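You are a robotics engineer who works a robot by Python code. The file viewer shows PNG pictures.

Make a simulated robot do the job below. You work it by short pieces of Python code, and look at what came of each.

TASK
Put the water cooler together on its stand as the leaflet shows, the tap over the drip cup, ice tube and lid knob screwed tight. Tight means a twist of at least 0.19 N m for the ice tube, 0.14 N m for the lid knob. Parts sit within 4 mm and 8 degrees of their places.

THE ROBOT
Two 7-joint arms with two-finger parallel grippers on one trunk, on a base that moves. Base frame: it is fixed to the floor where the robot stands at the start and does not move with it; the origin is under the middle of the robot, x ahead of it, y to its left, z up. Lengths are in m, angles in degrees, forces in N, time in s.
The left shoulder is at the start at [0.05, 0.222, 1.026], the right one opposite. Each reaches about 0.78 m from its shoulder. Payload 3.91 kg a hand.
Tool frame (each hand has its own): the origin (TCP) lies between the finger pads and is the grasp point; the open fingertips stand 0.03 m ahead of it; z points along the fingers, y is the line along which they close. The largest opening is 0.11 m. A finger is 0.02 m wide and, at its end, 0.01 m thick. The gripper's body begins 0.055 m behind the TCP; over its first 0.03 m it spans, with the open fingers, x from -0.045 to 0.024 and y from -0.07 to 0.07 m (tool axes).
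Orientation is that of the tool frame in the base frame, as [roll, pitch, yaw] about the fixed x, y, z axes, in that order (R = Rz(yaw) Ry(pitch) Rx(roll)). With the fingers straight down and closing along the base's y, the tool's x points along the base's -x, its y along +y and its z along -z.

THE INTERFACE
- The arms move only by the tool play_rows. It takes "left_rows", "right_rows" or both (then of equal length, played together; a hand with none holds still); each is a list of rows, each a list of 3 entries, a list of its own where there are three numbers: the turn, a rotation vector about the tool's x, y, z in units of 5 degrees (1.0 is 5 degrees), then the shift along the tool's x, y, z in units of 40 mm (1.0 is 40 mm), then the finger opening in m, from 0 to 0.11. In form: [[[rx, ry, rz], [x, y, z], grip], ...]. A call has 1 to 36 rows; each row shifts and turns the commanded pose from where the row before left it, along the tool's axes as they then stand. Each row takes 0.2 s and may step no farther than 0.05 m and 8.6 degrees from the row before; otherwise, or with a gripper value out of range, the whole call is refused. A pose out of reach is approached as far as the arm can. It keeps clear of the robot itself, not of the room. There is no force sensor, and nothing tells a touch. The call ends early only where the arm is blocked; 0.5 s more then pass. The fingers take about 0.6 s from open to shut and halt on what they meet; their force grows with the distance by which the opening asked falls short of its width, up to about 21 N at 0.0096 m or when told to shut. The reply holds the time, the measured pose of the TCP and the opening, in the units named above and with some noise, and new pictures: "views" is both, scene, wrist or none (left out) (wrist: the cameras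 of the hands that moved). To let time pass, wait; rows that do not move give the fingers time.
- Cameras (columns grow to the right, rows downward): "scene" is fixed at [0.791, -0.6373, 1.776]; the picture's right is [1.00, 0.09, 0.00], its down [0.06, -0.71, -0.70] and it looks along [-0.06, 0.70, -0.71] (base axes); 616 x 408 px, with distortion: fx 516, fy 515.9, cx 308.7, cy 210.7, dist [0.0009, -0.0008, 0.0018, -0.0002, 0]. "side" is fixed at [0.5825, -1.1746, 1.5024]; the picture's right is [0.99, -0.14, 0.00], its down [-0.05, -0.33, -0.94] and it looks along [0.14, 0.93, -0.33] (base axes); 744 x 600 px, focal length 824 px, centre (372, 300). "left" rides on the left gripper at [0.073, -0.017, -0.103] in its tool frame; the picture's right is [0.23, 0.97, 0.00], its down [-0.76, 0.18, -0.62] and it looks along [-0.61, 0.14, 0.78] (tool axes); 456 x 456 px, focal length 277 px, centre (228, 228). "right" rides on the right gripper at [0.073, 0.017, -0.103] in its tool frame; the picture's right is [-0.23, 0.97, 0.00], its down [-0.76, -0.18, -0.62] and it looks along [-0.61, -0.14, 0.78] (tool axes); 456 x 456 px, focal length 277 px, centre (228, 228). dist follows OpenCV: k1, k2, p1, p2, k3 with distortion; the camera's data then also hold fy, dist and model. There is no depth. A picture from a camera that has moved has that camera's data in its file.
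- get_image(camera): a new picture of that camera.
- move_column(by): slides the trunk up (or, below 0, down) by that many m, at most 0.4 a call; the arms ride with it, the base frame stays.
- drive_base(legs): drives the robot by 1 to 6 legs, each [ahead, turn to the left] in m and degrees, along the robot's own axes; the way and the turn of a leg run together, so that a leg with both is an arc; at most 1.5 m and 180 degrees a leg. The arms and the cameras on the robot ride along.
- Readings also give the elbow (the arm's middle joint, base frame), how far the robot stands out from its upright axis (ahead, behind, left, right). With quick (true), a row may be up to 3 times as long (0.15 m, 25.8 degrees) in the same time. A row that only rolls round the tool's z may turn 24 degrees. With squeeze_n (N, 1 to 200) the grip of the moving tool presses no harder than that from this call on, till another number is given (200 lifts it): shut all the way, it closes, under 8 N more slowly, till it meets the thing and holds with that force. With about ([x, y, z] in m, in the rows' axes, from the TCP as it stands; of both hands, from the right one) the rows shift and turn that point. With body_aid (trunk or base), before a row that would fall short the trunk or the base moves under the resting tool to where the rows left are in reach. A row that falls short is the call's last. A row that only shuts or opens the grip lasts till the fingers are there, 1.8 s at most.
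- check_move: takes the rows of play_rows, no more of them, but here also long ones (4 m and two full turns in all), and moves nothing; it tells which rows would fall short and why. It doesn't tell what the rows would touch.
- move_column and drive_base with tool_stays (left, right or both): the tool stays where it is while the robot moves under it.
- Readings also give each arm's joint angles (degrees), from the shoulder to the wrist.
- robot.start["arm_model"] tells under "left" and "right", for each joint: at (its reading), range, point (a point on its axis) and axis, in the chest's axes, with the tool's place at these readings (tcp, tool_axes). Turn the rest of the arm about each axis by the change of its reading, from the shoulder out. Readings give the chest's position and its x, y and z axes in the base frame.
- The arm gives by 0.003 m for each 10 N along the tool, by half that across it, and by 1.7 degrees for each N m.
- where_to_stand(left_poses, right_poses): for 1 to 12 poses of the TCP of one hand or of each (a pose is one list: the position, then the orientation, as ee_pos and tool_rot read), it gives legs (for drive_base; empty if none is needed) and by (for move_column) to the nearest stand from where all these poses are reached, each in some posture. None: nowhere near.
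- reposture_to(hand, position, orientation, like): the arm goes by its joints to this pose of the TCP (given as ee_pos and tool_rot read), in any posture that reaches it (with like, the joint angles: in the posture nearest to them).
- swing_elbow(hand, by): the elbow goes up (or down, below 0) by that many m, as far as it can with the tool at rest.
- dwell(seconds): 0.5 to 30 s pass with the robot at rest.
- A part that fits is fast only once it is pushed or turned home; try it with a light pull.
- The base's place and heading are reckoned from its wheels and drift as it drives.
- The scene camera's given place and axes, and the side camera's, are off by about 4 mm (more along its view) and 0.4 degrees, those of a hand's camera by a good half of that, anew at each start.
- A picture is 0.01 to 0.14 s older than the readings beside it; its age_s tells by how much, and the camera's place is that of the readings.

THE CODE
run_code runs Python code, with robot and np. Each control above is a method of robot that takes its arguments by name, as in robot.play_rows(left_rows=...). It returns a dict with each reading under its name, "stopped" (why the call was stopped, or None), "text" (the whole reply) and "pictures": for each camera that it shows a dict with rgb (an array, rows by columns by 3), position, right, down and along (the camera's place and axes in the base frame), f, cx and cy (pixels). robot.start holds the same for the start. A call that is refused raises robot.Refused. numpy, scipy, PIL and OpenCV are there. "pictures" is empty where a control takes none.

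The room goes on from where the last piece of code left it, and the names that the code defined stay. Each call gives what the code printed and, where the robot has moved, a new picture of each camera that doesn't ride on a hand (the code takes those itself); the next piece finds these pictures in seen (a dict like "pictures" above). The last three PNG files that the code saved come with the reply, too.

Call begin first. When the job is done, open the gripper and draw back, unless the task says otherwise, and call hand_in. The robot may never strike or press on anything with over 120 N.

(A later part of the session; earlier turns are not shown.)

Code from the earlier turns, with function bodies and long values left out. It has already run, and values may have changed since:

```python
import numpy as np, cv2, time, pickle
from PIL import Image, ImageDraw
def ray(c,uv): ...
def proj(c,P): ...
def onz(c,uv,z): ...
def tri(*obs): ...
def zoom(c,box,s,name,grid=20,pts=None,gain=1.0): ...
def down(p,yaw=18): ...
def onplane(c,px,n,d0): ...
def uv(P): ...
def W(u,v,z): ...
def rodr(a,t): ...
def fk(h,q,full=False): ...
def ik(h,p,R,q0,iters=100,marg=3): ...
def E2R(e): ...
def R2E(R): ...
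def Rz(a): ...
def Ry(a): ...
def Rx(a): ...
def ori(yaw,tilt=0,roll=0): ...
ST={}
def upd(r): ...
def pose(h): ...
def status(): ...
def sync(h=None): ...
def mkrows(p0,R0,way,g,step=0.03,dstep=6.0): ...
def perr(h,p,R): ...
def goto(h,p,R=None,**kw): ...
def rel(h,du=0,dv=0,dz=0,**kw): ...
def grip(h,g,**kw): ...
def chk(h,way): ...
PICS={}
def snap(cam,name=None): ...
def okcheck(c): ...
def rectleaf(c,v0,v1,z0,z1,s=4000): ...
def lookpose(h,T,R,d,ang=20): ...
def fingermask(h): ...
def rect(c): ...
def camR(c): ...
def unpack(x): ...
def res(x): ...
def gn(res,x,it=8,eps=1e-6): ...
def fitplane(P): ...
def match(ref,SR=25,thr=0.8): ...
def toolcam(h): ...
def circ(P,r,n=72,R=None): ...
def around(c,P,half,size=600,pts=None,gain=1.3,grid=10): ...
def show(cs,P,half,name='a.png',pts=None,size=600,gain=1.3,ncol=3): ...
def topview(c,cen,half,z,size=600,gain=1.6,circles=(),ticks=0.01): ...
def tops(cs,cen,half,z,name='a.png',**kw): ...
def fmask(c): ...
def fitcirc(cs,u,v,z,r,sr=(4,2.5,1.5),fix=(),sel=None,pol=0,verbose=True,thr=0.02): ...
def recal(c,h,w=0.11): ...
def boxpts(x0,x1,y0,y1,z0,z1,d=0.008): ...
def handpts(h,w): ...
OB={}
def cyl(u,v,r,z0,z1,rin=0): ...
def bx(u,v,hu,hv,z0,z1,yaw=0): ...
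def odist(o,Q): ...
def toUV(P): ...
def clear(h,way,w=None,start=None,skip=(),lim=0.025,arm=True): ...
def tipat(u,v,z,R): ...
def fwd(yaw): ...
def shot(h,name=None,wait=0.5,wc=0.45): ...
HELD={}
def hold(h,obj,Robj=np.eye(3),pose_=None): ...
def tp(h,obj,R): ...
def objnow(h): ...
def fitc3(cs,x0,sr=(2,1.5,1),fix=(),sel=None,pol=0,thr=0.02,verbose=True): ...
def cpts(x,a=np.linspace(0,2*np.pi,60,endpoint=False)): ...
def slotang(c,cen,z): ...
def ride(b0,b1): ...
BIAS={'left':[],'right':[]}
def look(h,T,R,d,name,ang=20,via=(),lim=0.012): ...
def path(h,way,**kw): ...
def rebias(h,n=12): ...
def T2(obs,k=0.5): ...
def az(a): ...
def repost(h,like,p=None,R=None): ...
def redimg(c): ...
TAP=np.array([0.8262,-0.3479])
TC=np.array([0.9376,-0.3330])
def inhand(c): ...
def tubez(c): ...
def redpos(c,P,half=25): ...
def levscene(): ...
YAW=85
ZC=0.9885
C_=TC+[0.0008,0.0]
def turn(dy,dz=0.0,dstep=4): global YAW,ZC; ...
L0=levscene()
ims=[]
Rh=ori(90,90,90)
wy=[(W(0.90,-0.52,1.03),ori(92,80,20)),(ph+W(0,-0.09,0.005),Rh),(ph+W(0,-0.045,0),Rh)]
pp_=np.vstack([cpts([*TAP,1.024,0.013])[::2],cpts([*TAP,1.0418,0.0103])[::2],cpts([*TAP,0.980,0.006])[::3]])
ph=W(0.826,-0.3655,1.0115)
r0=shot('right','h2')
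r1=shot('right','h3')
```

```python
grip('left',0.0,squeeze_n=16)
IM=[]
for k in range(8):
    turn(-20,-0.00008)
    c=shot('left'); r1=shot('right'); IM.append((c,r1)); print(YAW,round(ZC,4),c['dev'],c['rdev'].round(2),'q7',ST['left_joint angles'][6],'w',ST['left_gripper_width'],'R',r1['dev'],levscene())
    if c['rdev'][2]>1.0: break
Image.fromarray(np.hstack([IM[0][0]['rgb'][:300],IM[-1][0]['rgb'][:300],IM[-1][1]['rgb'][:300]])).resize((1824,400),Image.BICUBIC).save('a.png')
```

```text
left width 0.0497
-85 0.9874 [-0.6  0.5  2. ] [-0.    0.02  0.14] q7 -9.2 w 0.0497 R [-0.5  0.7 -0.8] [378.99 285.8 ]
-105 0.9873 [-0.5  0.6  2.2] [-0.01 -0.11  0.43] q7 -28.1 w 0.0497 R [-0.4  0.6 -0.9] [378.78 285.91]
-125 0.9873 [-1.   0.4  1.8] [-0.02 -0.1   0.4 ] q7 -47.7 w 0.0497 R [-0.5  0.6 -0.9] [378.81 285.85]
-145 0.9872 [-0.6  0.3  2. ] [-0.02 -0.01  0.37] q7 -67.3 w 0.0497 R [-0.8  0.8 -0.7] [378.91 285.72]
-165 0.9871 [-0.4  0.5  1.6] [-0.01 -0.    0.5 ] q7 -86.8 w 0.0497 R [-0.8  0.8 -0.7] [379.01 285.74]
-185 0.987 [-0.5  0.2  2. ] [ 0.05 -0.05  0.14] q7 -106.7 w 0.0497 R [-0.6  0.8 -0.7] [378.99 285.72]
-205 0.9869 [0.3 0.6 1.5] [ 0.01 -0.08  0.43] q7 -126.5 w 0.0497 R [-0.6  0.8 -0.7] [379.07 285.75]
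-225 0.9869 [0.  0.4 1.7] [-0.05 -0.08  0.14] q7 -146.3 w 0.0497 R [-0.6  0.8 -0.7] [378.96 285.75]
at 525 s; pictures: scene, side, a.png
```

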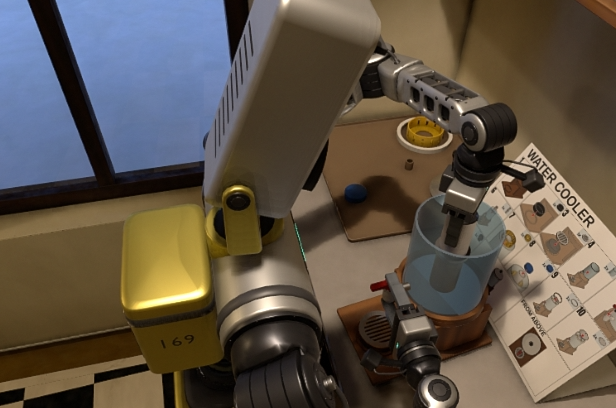

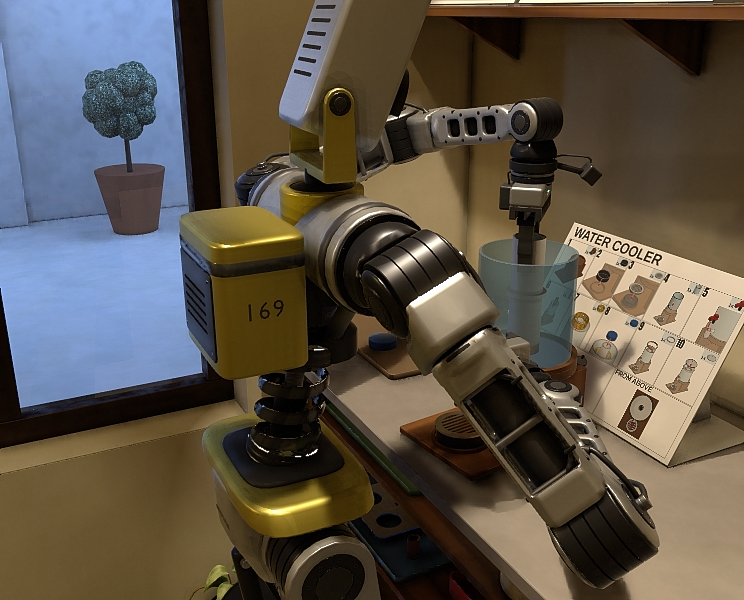

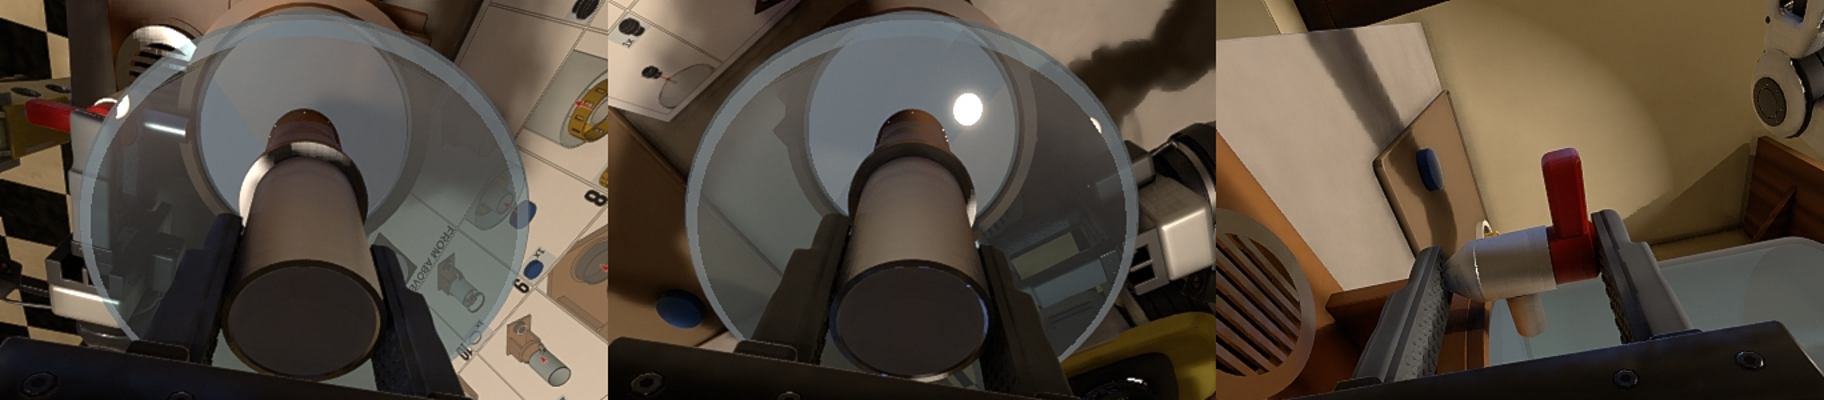

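```python
import inspect
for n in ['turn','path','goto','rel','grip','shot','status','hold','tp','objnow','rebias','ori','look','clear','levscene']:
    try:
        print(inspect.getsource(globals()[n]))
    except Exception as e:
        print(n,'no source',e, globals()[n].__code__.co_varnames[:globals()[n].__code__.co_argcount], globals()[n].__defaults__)
status()
print(YAW,ZC,C_,HELD)
print(OB.keys())
```

```text
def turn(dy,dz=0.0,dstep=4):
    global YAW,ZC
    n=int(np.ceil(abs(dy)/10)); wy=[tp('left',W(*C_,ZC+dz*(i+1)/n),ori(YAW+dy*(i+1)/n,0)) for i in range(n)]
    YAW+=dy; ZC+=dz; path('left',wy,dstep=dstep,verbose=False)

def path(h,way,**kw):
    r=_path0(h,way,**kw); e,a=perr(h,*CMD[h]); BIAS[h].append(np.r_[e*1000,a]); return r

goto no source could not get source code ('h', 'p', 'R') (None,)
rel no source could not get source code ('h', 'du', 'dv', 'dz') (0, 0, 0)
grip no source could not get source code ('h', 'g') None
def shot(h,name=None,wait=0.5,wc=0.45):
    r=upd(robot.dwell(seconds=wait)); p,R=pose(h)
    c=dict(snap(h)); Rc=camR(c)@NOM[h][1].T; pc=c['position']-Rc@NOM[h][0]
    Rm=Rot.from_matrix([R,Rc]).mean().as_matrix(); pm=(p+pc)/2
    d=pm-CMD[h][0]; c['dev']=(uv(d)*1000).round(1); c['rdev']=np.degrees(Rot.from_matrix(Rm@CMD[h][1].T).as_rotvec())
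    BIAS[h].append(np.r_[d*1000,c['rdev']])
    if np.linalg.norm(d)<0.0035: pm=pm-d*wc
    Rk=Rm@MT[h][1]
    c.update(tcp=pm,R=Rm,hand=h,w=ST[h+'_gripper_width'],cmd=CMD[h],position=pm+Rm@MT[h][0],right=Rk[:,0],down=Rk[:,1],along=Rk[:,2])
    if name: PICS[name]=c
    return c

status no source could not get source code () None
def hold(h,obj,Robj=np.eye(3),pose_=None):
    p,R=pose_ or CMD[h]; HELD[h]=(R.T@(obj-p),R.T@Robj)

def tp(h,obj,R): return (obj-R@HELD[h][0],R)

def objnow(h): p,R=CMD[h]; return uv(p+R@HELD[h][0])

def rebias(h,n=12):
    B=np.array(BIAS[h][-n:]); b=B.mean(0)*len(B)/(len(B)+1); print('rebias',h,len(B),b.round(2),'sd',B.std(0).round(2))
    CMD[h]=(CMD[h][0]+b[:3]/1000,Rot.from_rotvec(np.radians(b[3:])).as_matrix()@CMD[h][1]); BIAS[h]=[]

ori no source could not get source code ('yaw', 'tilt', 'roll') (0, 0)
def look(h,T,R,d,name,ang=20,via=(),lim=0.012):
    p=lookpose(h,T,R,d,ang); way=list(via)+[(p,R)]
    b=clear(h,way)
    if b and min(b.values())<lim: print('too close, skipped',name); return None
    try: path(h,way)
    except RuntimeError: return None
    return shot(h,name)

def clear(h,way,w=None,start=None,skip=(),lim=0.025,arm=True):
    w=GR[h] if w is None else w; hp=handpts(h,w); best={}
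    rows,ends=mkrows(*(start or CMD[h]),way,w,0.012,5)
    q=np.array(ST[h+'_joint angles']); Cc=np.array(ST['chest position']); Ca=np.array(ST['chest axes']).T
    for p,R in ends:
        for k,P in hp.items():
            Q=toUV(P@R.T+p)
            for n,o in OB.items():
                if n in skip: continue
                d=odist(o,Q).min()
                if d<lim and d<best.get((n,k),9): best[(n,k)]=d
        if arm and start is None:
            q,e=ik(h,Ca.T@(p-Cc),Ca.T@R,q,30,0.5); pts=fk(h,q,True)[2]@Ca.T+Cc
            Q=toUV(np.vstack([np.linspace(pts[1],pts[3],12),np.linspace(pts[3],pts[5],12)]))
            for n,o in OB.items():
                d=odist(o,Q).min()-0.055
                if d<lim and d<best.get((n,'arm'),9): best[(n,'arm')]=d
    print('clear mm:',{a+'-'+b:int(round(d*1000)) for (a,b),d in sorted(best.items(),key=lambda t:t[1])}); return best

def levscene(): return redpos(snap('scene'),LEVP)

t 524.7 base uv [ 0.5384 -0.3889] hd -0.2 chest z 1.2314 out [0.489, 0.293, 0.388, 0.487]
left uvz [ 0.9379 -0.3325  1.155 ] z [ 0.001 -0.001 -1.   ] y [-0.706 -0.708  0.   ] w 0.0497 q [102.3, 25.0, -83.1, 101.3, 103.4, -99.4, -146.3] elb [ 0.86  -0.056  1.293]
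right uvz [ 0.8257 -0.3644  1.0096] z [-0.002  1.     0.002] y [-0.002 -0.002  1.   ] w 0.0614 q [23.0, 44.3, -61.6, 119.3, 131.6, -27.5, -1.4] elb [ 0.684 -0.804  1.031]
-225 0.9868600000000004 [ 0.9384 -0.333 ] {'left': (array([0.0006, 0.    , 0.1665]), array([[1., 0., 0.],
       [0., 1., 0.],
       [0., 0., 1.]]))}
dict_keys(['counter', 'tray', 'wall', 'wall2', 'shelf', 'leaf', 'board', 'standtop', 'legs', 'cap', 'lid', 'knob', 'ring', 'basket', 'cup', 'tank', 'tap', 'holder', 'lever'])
at 525 s; pictures: none, as the robot has not moved
```

```python
grip('left',0.072)
ZC+=0.002
path('left',[tp('left',W(*C_,ZC),ori(YAW,0))],verbose=False)
turn(280,0,dstep=8)
c=shot('left','f0'); print(YAW,c['dev'],c['rdev'].round(2))
turn(35,0,dstep=8)
c=shot('left','f1'); print(YAW,c['dev'],c['rdev'].round(2))
for i in range(3):
    turn(-3,0)
    c=shot('left','f2'); print(YAW,c['dev'],c['rdev'].round(2))
status()
from PIL import Image
Image.fromarray(c['rgb']).resize((912,912)).save('a.png')
```

```text
left width 0.0722
55 [0.2 0.1 1.7] [ 0.14 -0.16  0.25]
90 [-0.3  0.5  1.5] [-0.03 -0.15  0.35]
87 [0.7 0.2 1.7] [-0.15 -0.22  0.47]
84 [-0.2  0.   1.8] [-0.15 -0.15  0.31]
81 [-0.2 -0.2  1.5] [-0.14 -0.3   0.33]
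t 548.6 base uv [ 0.5384 -0.3889] hd -0.2 chest z 1.2314 out [0.459, 0.293, 0.373, 0.487]
left uvz [ 0.9383 -0.3323  1.1581] z [ 0.003 -0.006 -1.   ] y [-0.988  0.151 -0.003] w 0.0722 q [130.7, 20.1, -117.1, 100.9, 126.3, -74.7, 148.3] elb [ 0.813 -0.08   1.41 ]
right uvz [ 0.8256 -0.3645  1.0096] z [-0.003  1.     0.002] y [-0.002 -0.002  1.   ] w 0.0614 q [23.1, 44.4, -61.7, 119.4, 131.6, -27.5, -1.2] elb [ 0.683 -0.804  1.026]
at 549 s; pictures: scene, side, a.png
```

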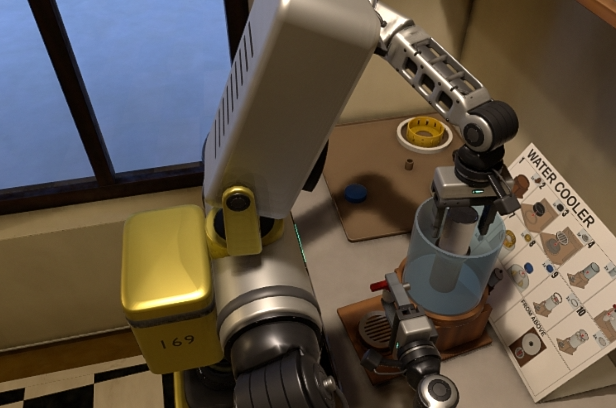

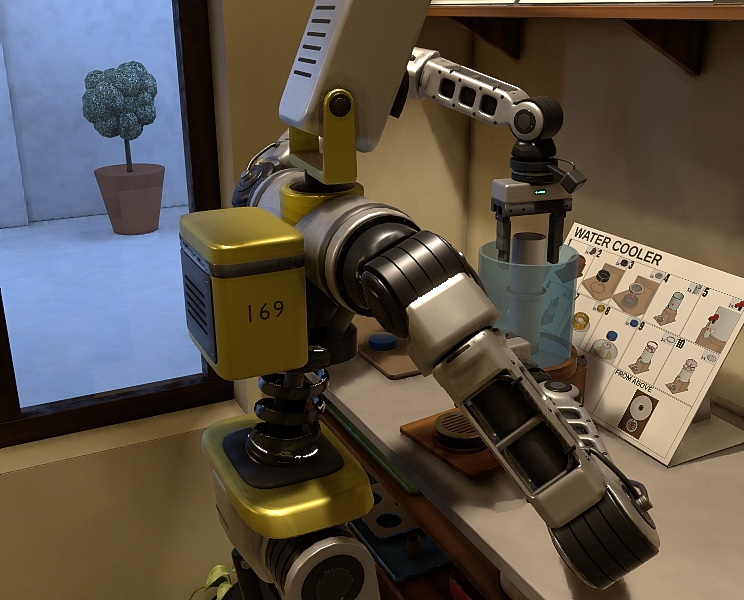

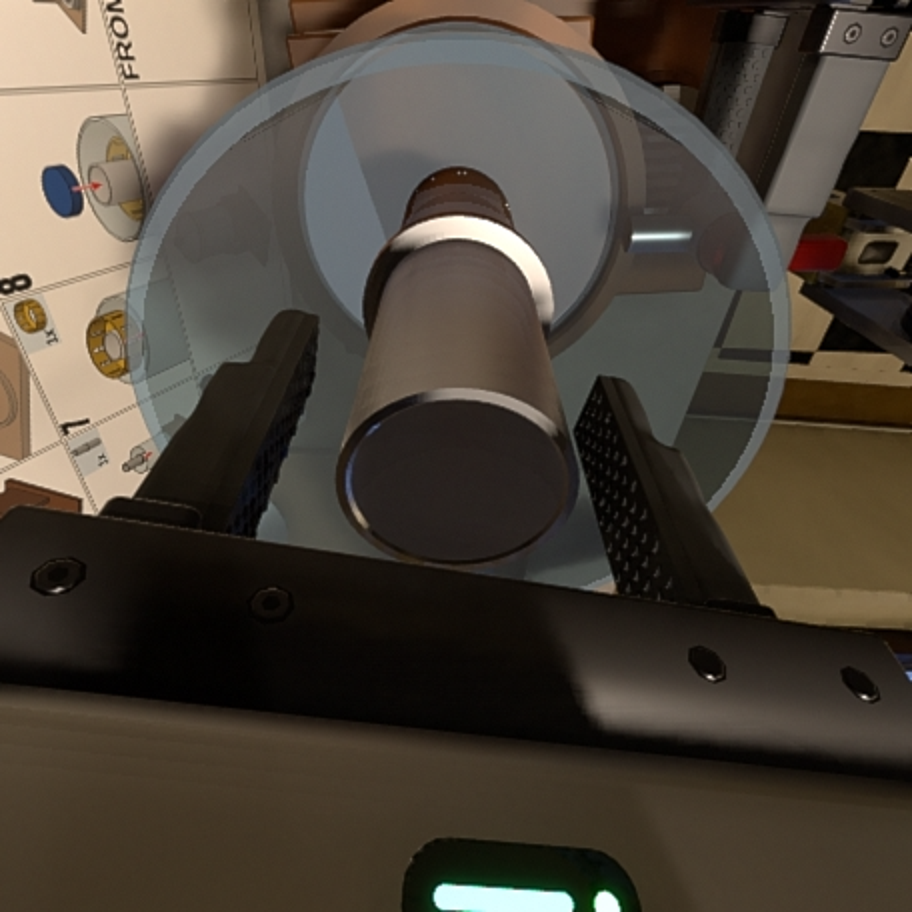

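```python
BIAS['left']=BIAS['left'][-8:]
rebias('left',8)
path('left',[tp('left',W(*C_,ZC),ori(YAW,0))],verbose=False)
c=shot('left','f2'); print(YAW,c['dev'],c['rdev'].round(2))
grip('left',0.0,squeeze_n=18)
c=shot('left','f2'); print(YAW,c['dev'],c['rdev'].round(2),c['w'],levscene())
turn(-2,-0.001)
for i in range(8):
    turn(-15,-0.00007)
    c=shot('left','t%d'%i); print(YAW,c['dev'],c['rdev'].round(2),c['w'],levscene(), uv(pose('right')[0]).round(4))
    if c['rdev'][2]>0.55: break
```

```text
rebias left 8 [-0.03  0.18  1.85 -0.13 -0.2   0.33] sd [0.29 0.24 0.46 0.08 0.07 0.07]
81 [ 0.3 -0.4  1.4] [-0.1   0.16 -0.18]
left width 0.05
81 [-1.2 -1.3  0.1] [ 0.23  0.21 -0.17] 0.05 [379.07 285.74]
64 [-1.4 -1.6  1.3] [0.22 0.05 0.18] 0.05 [379.02 285.78] [ 0.8258 -0.3645  1.0096]
49 [-1.5 -1.1  1. ] [ 0.27 -0.08  0.32] 0.05 [379.04 285.77] [ 0.8258 -0.3645  1.0096]
34 [-2.4 -1.6  1.6] [ 0.14 -0.06  0.27] 0.0499 [379.03 285.72] [ 0.8258 -0.3645  1.0096]
19 [-1.2  0.1  0.4] [ 0.08 -0.05  0.09] 0.0499 [379.11 285.69] [ 0.8258 -0.3644  1.0096]
4 [-1.2 -0.   0.7] [ 0.04 -0.13  0.24] 0.0499 [379.11 285.66] [ 0.8258 -0.3644  1.0096]
-11 [-1.   0.6  1.1] [ 0.02  0.15 -0.03] 0.0499 [379.12 285.66] [ 0.8258 -0.3644  1.0096]
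-26 [-1.2  1.   1.3] [0.03 0.09 0.02] 0.0499 [378.95 285.67] [ 0.8258 -0.3644  1.0096]
-41 [-1.6  1.   1.4] [0.09 0.09 0.17] 0.0499 [378.94 285.69] [ 0.8258 -0.3644  1.0096]
at 573 s; pictures: scene, side
```

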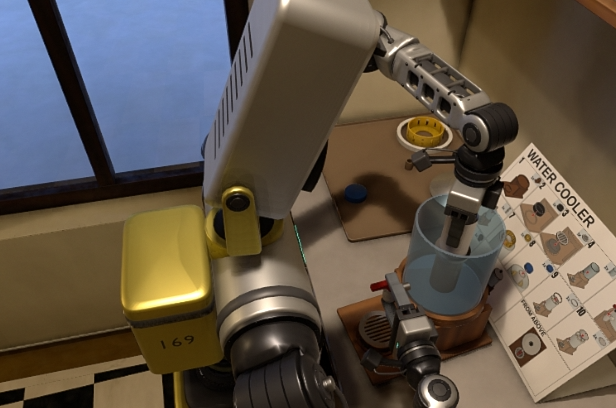

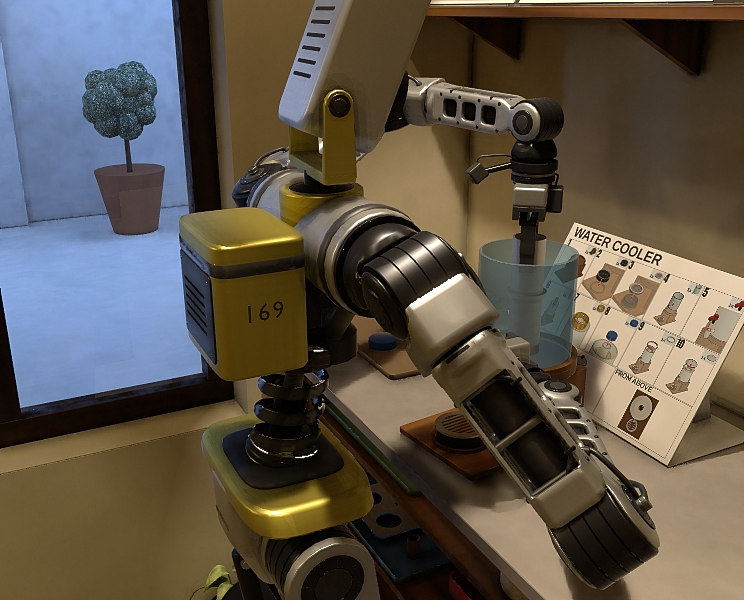

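```python
ims=[np.array(Image.fromarray(PICS['t%d'%i]['rgb'][60:300,150:310]).resize((400,600),Image.LANCZOS)) for i in range(8)]
Image.fromarray(np.vstack([np.hstack(ims[:4]),np.hstack(ims[4:])])).save('a.png')
```

```text
at 573 s; pictures: a.png
```

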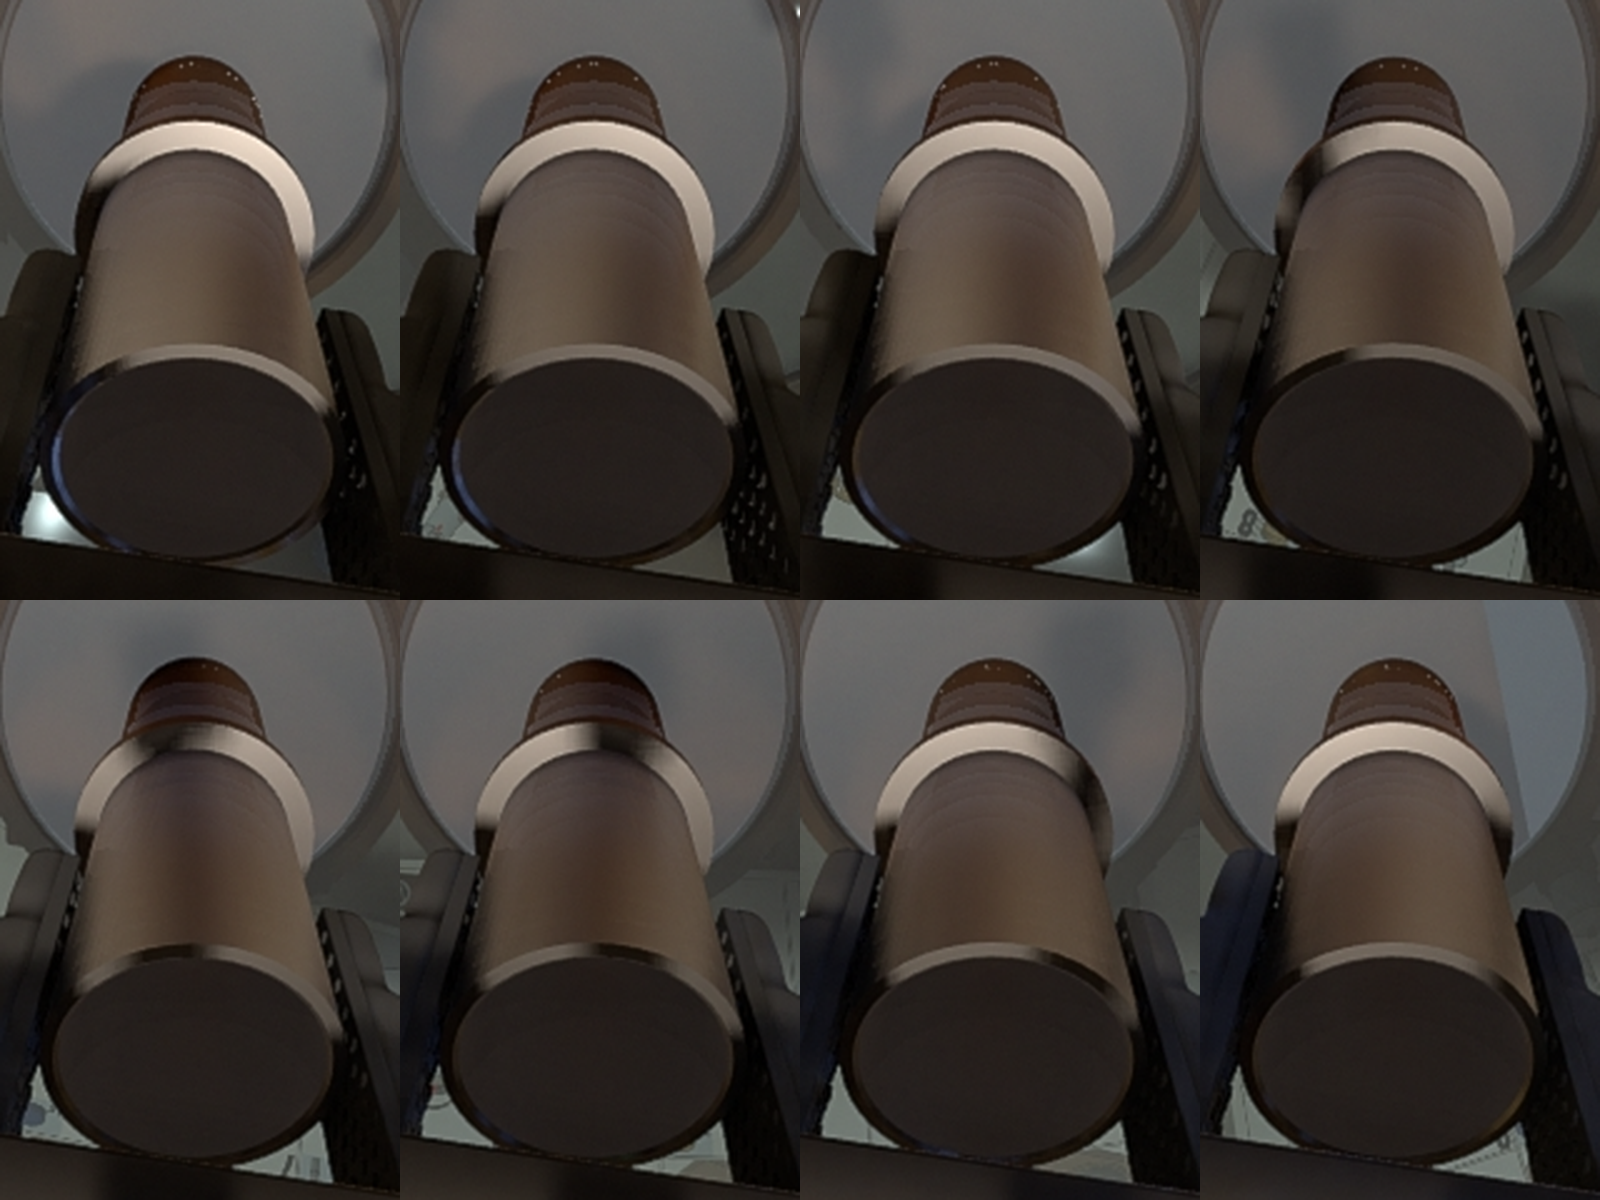

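```python
for i in range(12):
    turn(-15,-0.00007)
    c=shot('left','t%d'%i); print(YAW,c['dev'],c['rdev'].round(2),c['w'],levscene(), uv(pose('right')[0]).round(4), ST['left_joint angles'][6])
    if c['rdev'][2]>0.6: break
```

```text
-56 [-1.2  1.1  1.7] [0.06 0.03 0.11] 0.0499 [379.11 285.66] [ 0.8258 -0.3644  1.0096] 18.8
-71 [-1.1  1.2  1.3] [ 0.06  0.01 -0.02] 0.0499 [379.05 285.69] [ 0.8258 -0.3644  1.0096] 4.0
-86 [-0.9  2.   1.5] [0.04 0.09 0.28] 0.0499 [379.05 285.65] [ 0.8258 -0.3644  1.0096] -10.3
-101 [-0.5  1.7  1.5] [ 0.1   0.03 -0.12] 0.0499 [379.01 285.68] [ 0.8258 -0.3644  1.0096] -25.2
-116 [0.1 1.5 1.5] [ 0.14 -0.01  0.12] 0.0499 [378.94 285.66] [ 0.8258 -0.3644  1.0096] -39.6
-131 [0.7 0.9 2.2] [0.09 0.02 0.1 ] 0.0499 [379.03 285.65] [ 0.8258 -0.3644  1.0096] -54.3
-146 [0.8 0.8 1.6] [ 0.05 -0.03 -0.16] 0.0499 [379.07 285.71] [ 0.8258 -0.3644  1.0096] -69.1
-161 [0.3 0.7 1.5] [-0.01 -0.08  0.01] 0.0499 [379.06 285.66] [ 0.8258 -0.3644  1.0096] -83.9
-176 [0.9 0.7 1.7] [-0.   -0.08 -0.12] 0.0499 [379.16 285.72] [ 0.8258 -0.3645  1.0096] -98.4
-191 [0.1 0.5 1.4] [ 0.06 -0.03 -0.01] 0.0499 [379.   285.71] [ 0.8257 -0.3644  1.0096] -113.2
-206 [ 0.5 -0.2  1.5] [-0.09 -0.13 -0.1 ] 0.0499 [379.02 285.73] [ 0.8257 -0.3644  1.0096] -128.0
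-221 [0.1 0.1 1.9] [ 0.04 -0.12  0.04] 0.0499 [378.88 285.74] [ 0.8257 -0.3644  1.0096] -142.7
at 602 s; pictures: scene, side
```

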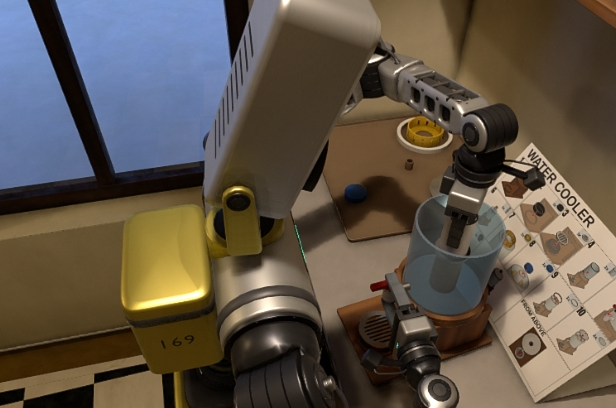

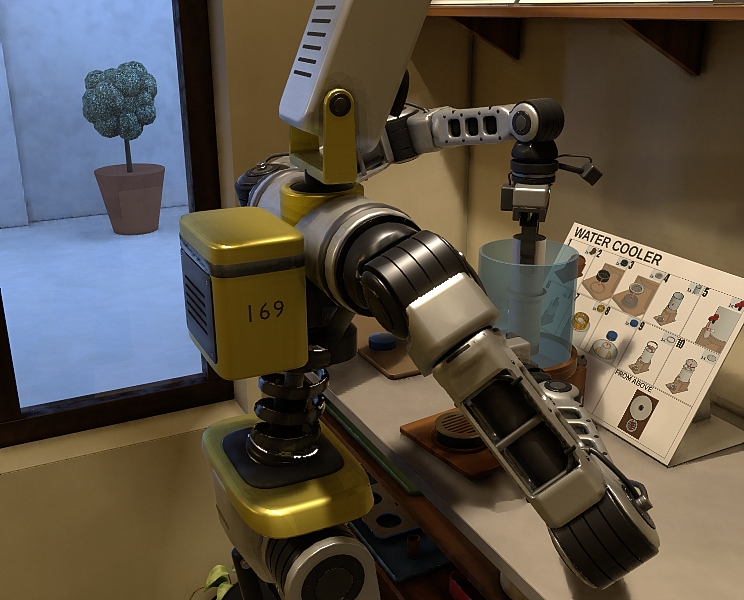

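```python
c=shot('right','rr1')
s=snap('side')
a=np.array(Image.fromarray(c['rgb']).resize((912,912),Image.LANCZOS))
b=np.array(Image.fromarray(s['rgb'][210:400,440:630]).resize((912,912),Image.LANCZOS))
Image.fromarray(np.hstack([a,b])).save('a.png')
print([k for k in PICS][-60:])
```

```text
['r10', 'k8', 'k9', 'r11', 'r12', 'r13', 'u1', 'u2', 'l1', 'u3', 'u4', 'u5', 'u6', 'l2', 'l3', 'l4', 'l5', 'l6', 'l7', 'l8', 'l9', 'p2', 'p5', 'p3', 'p6', 'l10', 'l11', 'p7', 'p8', 'p9', 'p10', 'p11', 'p12', 'p13', 'b1', 'b2', 'b3', 'b4', 'u7', 'u8', 'u9', 'u10', 'r20', 'u11', 'r21', 'h1', 'h2', 'h3', 'f0', 'f1', 'f2', 't0', 't5', 't6', 't7', 't8', 't9', 't10', 't11', 'rr1']
at 605 s; pictures: scene, side, a.png
```

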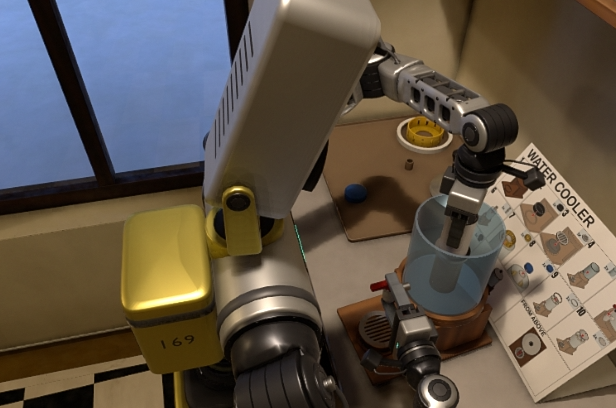

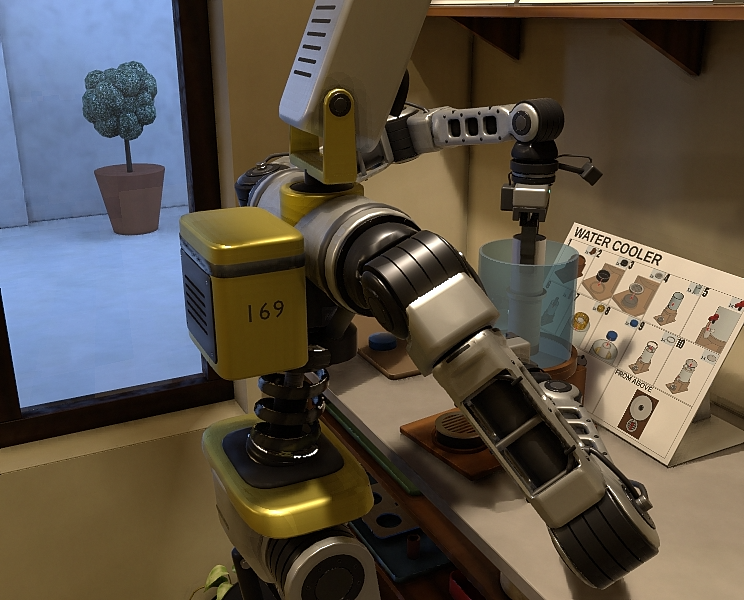

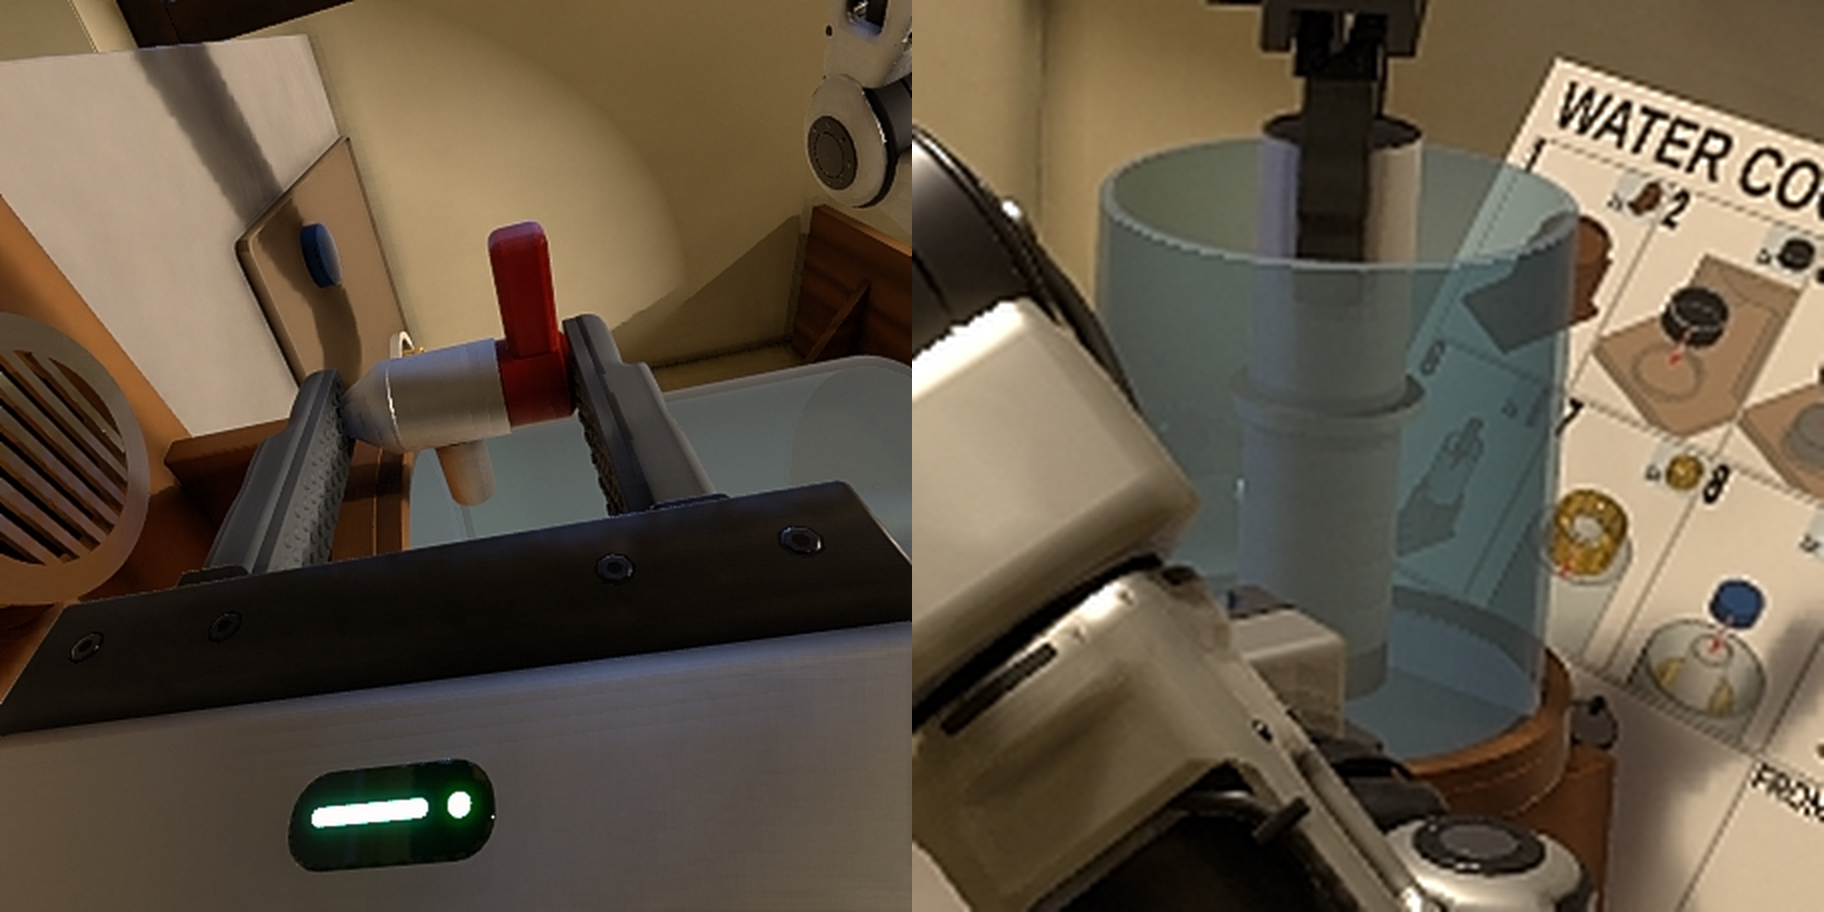

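```python
def relh(n):
    c=inhand(PICS[n] if isinstance(n,str) else n)
    xr=fitc3([c],[*TC,1.150,0.0745],fix='rab',sr=(4,2,1.5),verbose=False)
    xt=fitc3([c],[*TC,1.172,0.0248],fix='rab',sr=(4,2,1.5),verbose=False)
    return c,xr,xt
for n in ['h1','h2','h3','f0','f1','f2']+['t%d'%i for i in range(12)]:
    c,xr,xt=relh(n); print(n,round(np.degrees(np.arctan2(*uv(c['R'][:,1])[:2])),0),xr[:3].round(4),xt[:3].round(4),'diff',((xt-xr)[:3]*1000).round(2),'tcp-top',round((c['tcp'][2]-xt[2])*1000,2))
show([c],W(*TC,1.16),0.09,pts=np.vstack([cpts(xr),cpts(xt)]),size=900)
```

```text
h1 -102.0 [ 0.9293 -0.3466  1.1407] [ 0.841  -0.4479  1.0919] diff [ -88.27 -101.3   -48.78] tcp-top -81.38
h2 -102.0 [ 0.9557 -0.3067  1.1669] [ 0.9376 -0.333   1.172 ] diff [-18.14 -26.32   5.06] tcp-top -160.5
h3 -102.0 [ 0.9511 -0.3131  1.1621] [ 0.9376 -0.333   1.172 ] diff [-13.5  -19.86   9.88] tcp-top -160.5
f0 -55.0 [ 0.9378 -0.3321  1.1476] [ 0.938  -0.3318  1.1709] diff [ 0.15  0.31 23.33] tcp-top -15.54
f1 -90.0 [ 0.9373 -0.3323  1.1483] [ 0.9374 -0.3324  1.1722] diff [ 0.11 -0.19 23.9 ] tcp-top -16.79
f2 -81.0 [ 0.9385 -0.3317  1.1491] [ 0.9382 -0.3284  1.1677] diff [-0.38  3.36 18.69] tcp-top -12.38
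t0 56.0 [ 0.9376 -0.3323  1.1482] [ 0.9393 -0.3342  1.1707] diff [ 1.76 -1.93 22.53] tcp-top -16.98
t1 71.0 [ 0.9365 -0.3335  1.1502] [ 0.939  -0.3345  1.1706] diff [ 2.5  -1.01 20.4 ] tcp-top -16.9
t2 86.0 [ 0.937  -0.3339  1.15  ] [ 0.9386 -0.3347  1.1705] diff [ 1.6  -0.8  20.56] tcp-top -16.92
t3 101.0 [ 0.9381 -0.3342  1.1481] [ 0.9381 -0.3347  1.1706] diff [-0.   -0.47 22.46] tcp-top -17.04
t4 116.0 [ 0.9378 -0.3341  1.148 ] [ 0.9377 -0.3345  1.1706] diff [-0.15 -0.36 22.59] tcp-top -17.12
t5 131.0 [ 0.9376 -0.334   1.148 ] [ 0.9374 -0.3342  1.1706] diff [-0.19 -0.23 22.52] tcp-top -17.19
t6 146.0 [ 0.9373 -0.3338  1.1481] [ 0.9372 -0.3337  1.1709] diff [-0.13  0.02 22.79] tcp-top -17.54
t7 161.0 [ 0.9371 -0.3335  1.148 ] [ 0.9372 -0.3334  1.1711] diff [ 0.09  0.09 23.12] tcp-top -17.85
t8 176.0 [ 0.9371 -0.3332  1.148 ] [ 0.9371 -0.3331  1.1709] diff [ 0.01  0.07 22.92] tcp-top -17.72
t9 -169.0 [ 0.9371 -0.3328  1.148 ] [ 0.9369 -0.3328  1.1705] diff [-0.19  0.05 22.56] tcp-top -17.41
t10 -154.0 [ 0.9372 -0.3325  1.1479] [ 0.9369 -0.3324  1.1703] diff [-0.27  0.1  22.37] tcp-top -17.27
t11 -139.0 [ 0.9374 -0.3322  1.1481] [ 0.9371 -0.332   1.1702] diff [-0.29  0.16 22.14] tcp-top -17.23
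at 605 s; pictures: a.png
```

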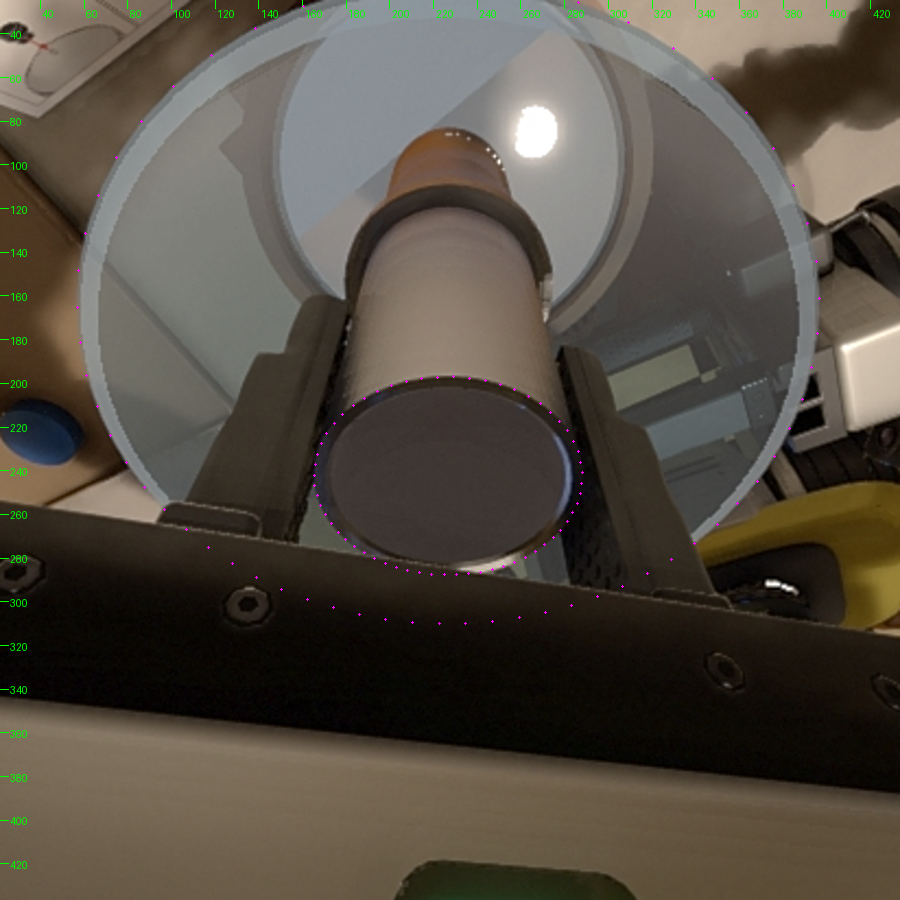

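```python
grip('left',0.072)
C_=TC+np.array([0.0002,0.0002])
turn(300,0,dstep=8)
for i in range(2):
    turn(-2,0)
    c=shot('left','f2'); print('free',YAW,c['dev'],c['rdev'].round(2))
grip('left',0.0,squeeze_n=18)
c=shot('left','f2'); print(YAW,c['dev'],c['rdev'].round(2),c['w'],levscene())
turn(-2,-0.001)
for i in range(12):
    turn(-12,-0.00005)
    c=shot('left','t%d'%i); print(YAW,c['dev'],c['rdev'].round(2),c['w'],levscene(), uv(pose('right')[0]).round(4))
    if c['rdev'][2]>0.6: break
```

```text
left width 0.0716
free 77 [1.  0.5 2.7] [0.28 0.22 0.03]
free 75 [ 0.8 -1.2  0.8] [0.29 0.14 0.06]
left width 0.0491
75 [ 0.6 -1.2  0.9] [0.26 0.14 0.05] 0.0491 [379.08 285.71]
61 [ 0.7 -1.   2.7] [0.32 0.06 0.28] 0.0491 [379.01 285.71] [ 0.8257 -0.3643  1.0096]
49 [ 0.4 -1.3  2.4] [0.27 0.03 0.09] 0.0491 [378.85 285.71] [ 0.8257 -0.3643  1.0096]
37 [ 0.1 -1.   2.1] [ 0.31 -0.09  0.2 ] 0.0491 [378.92 285.7 ] [ 0.8258 -0.3644  1.0096]
25 [ 0.1 -0.7  2.3] [ 0.25 -0.13  0.05] 0.0491 [378.86 285.61] [ 0.8258 -0.3644  1.0096]
13 [ 0.4 -0.9  2.4] [ 0.09 -0.04  0.24] 0.0491 [378.88 285.66] [ 0.8258 -0.3643  1.0096]
1 [-0.5 -0.3  2.3] [ 0.04 -0.11  0.21] 0.0491 [378.9  285.67] [ 0.8258 -0.3643  1.0096]
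-11 [ 0.6 -0.2  2.5] [ 0.07 -0.09  0.1 ] 0.0491 [378.9  285.66] [ 0.8258 -0.3643  1.0096]
-23 [0.6 0.1 1.9] [-0.05 -0.19  0.1 ] 0.0488 [378.92 285.58] [ 0.8258 -0.3643  1.0096]
-35 [ 0.6 -0.2  1.9] [-0.02 -0.15  0.5 ] 0.0488 [378.9  285.52] [ 0.8251 -0.3641  1.0109]
-47 [ 1.  -0.2  2.7] [-0.08  0.02  0.85] 0.0496 [378.82 285.24] [ 0.8251 -0.3637  1.011 ]
at 648 s; pictures: scene, side
```

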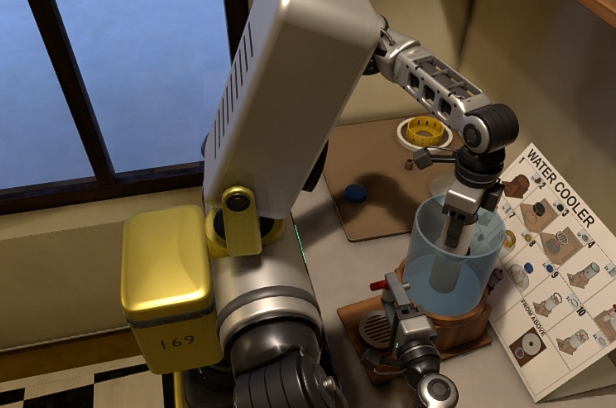

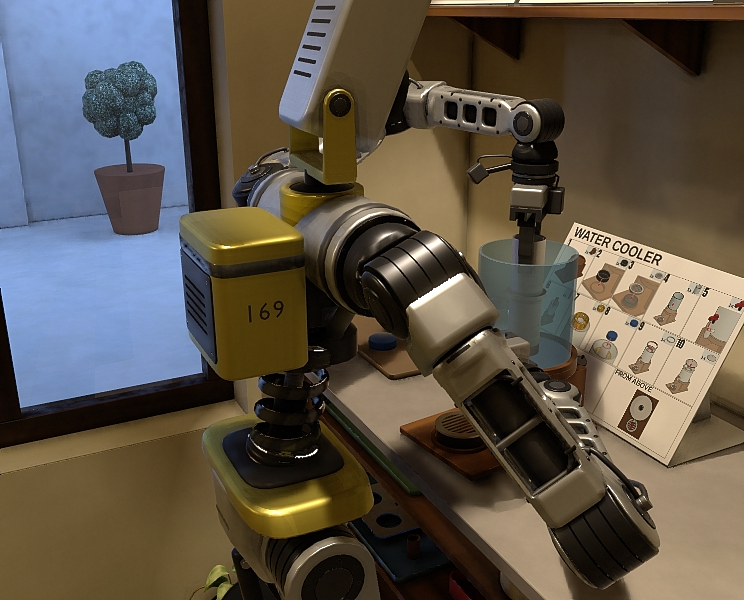

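```python
for i in range(3):
    turn(-0.8,0)
    c=shot('left','t%d'%i); print(YAW,c['dev'],c['rdev'].round(2),c['w'],levscene(), uv(pose('right')[0]).round(4))
c,xr,xt=relh(c); print(xr[:3].round(4),xt[:3].round(4),'diff',((xt-xr)[:3]*1000).round(2))
```

```text
-47.8 [ 0.7 -0.5  2.3] [-0.06 -0.08  0.78] 0.0498 [378.77 285.2 ] [ 0.8252 -0.3637  1.011 ]
-48.599999999999994 [ 0.4 -0.9  2.6] [-0.07 -0.06  0.69] 0.0498 [378.87 285.13] [ 0.8251 -0.3637  1.011 ]
-49.39999999999999 [ 0.7 -0.6  2.6] [-0.08  0.03  0.68] 0.0498 [378.98 285.19] [ 0.8252 -0.3637  1.011 ]
[ 0.9374 -0.3325  1.1473] [ 0.9434 -0.3369  1.1615] diff [ 5.97 -4.4  14.21]
at 654 s; pictures: scene, side
```

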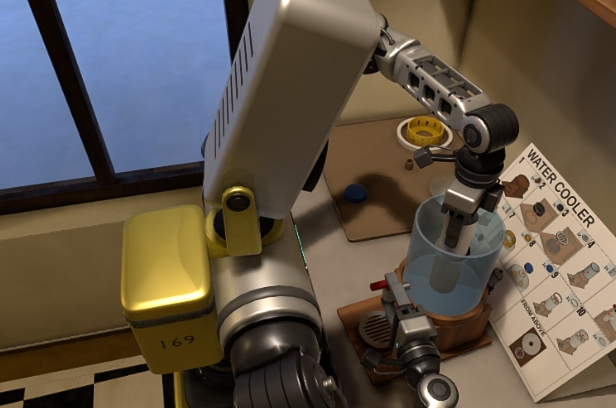

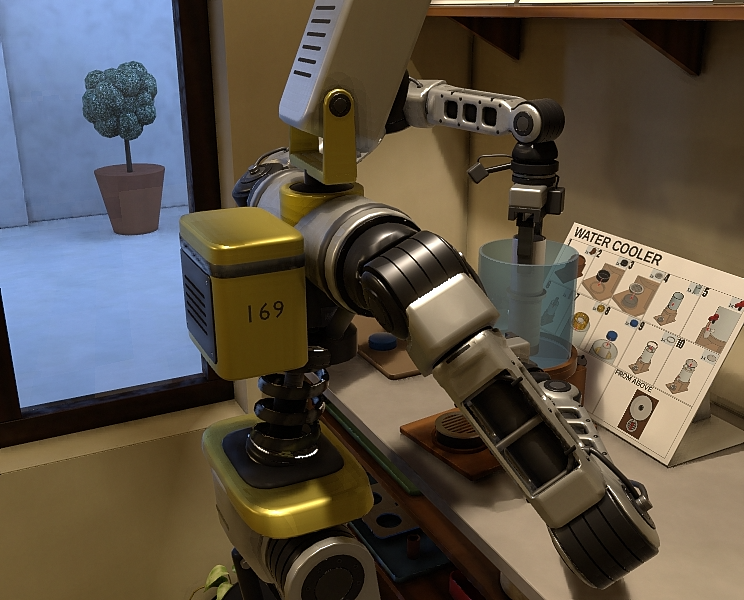

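```python
grip('left',0.072)
for i in range(4):
    turn(-0.8,0)
    c=shot('left','t%d'%i); print(YAW,c['dev'],c['rdev'].round(2),c['w'],levscene(), uv(pose('right')[0]).round(4))
c=inhand(c); xr=fitc3([c],[*TC,1.148,0.0745],fix='rab',sr=(3,2,1.5)); xt=fitc3([c],[*TC,1.170,0.0248],fix='rab',sr=(3,2,1.5)); print((xt-xr)[:3]*1000)
show([c],W(*TC,1.16),0.09,pts=np.vstack([cpts(xr),cpts(xt)]),size=900)
```

```text
left width 0.0717
-50.19999999999999 [1.5 1.4 2.1] [-0.08  0.05  0.06] 0.0717 [378.84 285.39] [ 0.8252 -0.3639  1.011 ]
-50.999999999999986 [0.9 0.5 2.3] [-0.04  0.08 -0.1 ] 0.0717 [378.87 285.37] [ 0.8252 -0.3639  1.011 ]
-51.79999999999998 [1.2 1.  1.7] [-0.11 -0.03 -0.01] 0.0717 [378.79 285.33] [ 0.8252 -0.364   1.011 ]
-52.59999999999998 [0.7 1.  1.1] [-0.05 -0.06  0.02] 0.0717 [378.84 285.39] [ 0.8252 -0.364   1.011 ]
circle uvzr [ 0.9366 -0.3336  1.1482  0.0745] tilt deg [0. 0.] n [76] mad 0.16
circle uvzr [ 0.9369 -0.3338  1.1696  0.0248] tilt deg [0. 0.] n [107] mad 0.12
[ 0.2804 -0.2261 21.4206]
at 663 s; pictures: scene, side, a.png
```

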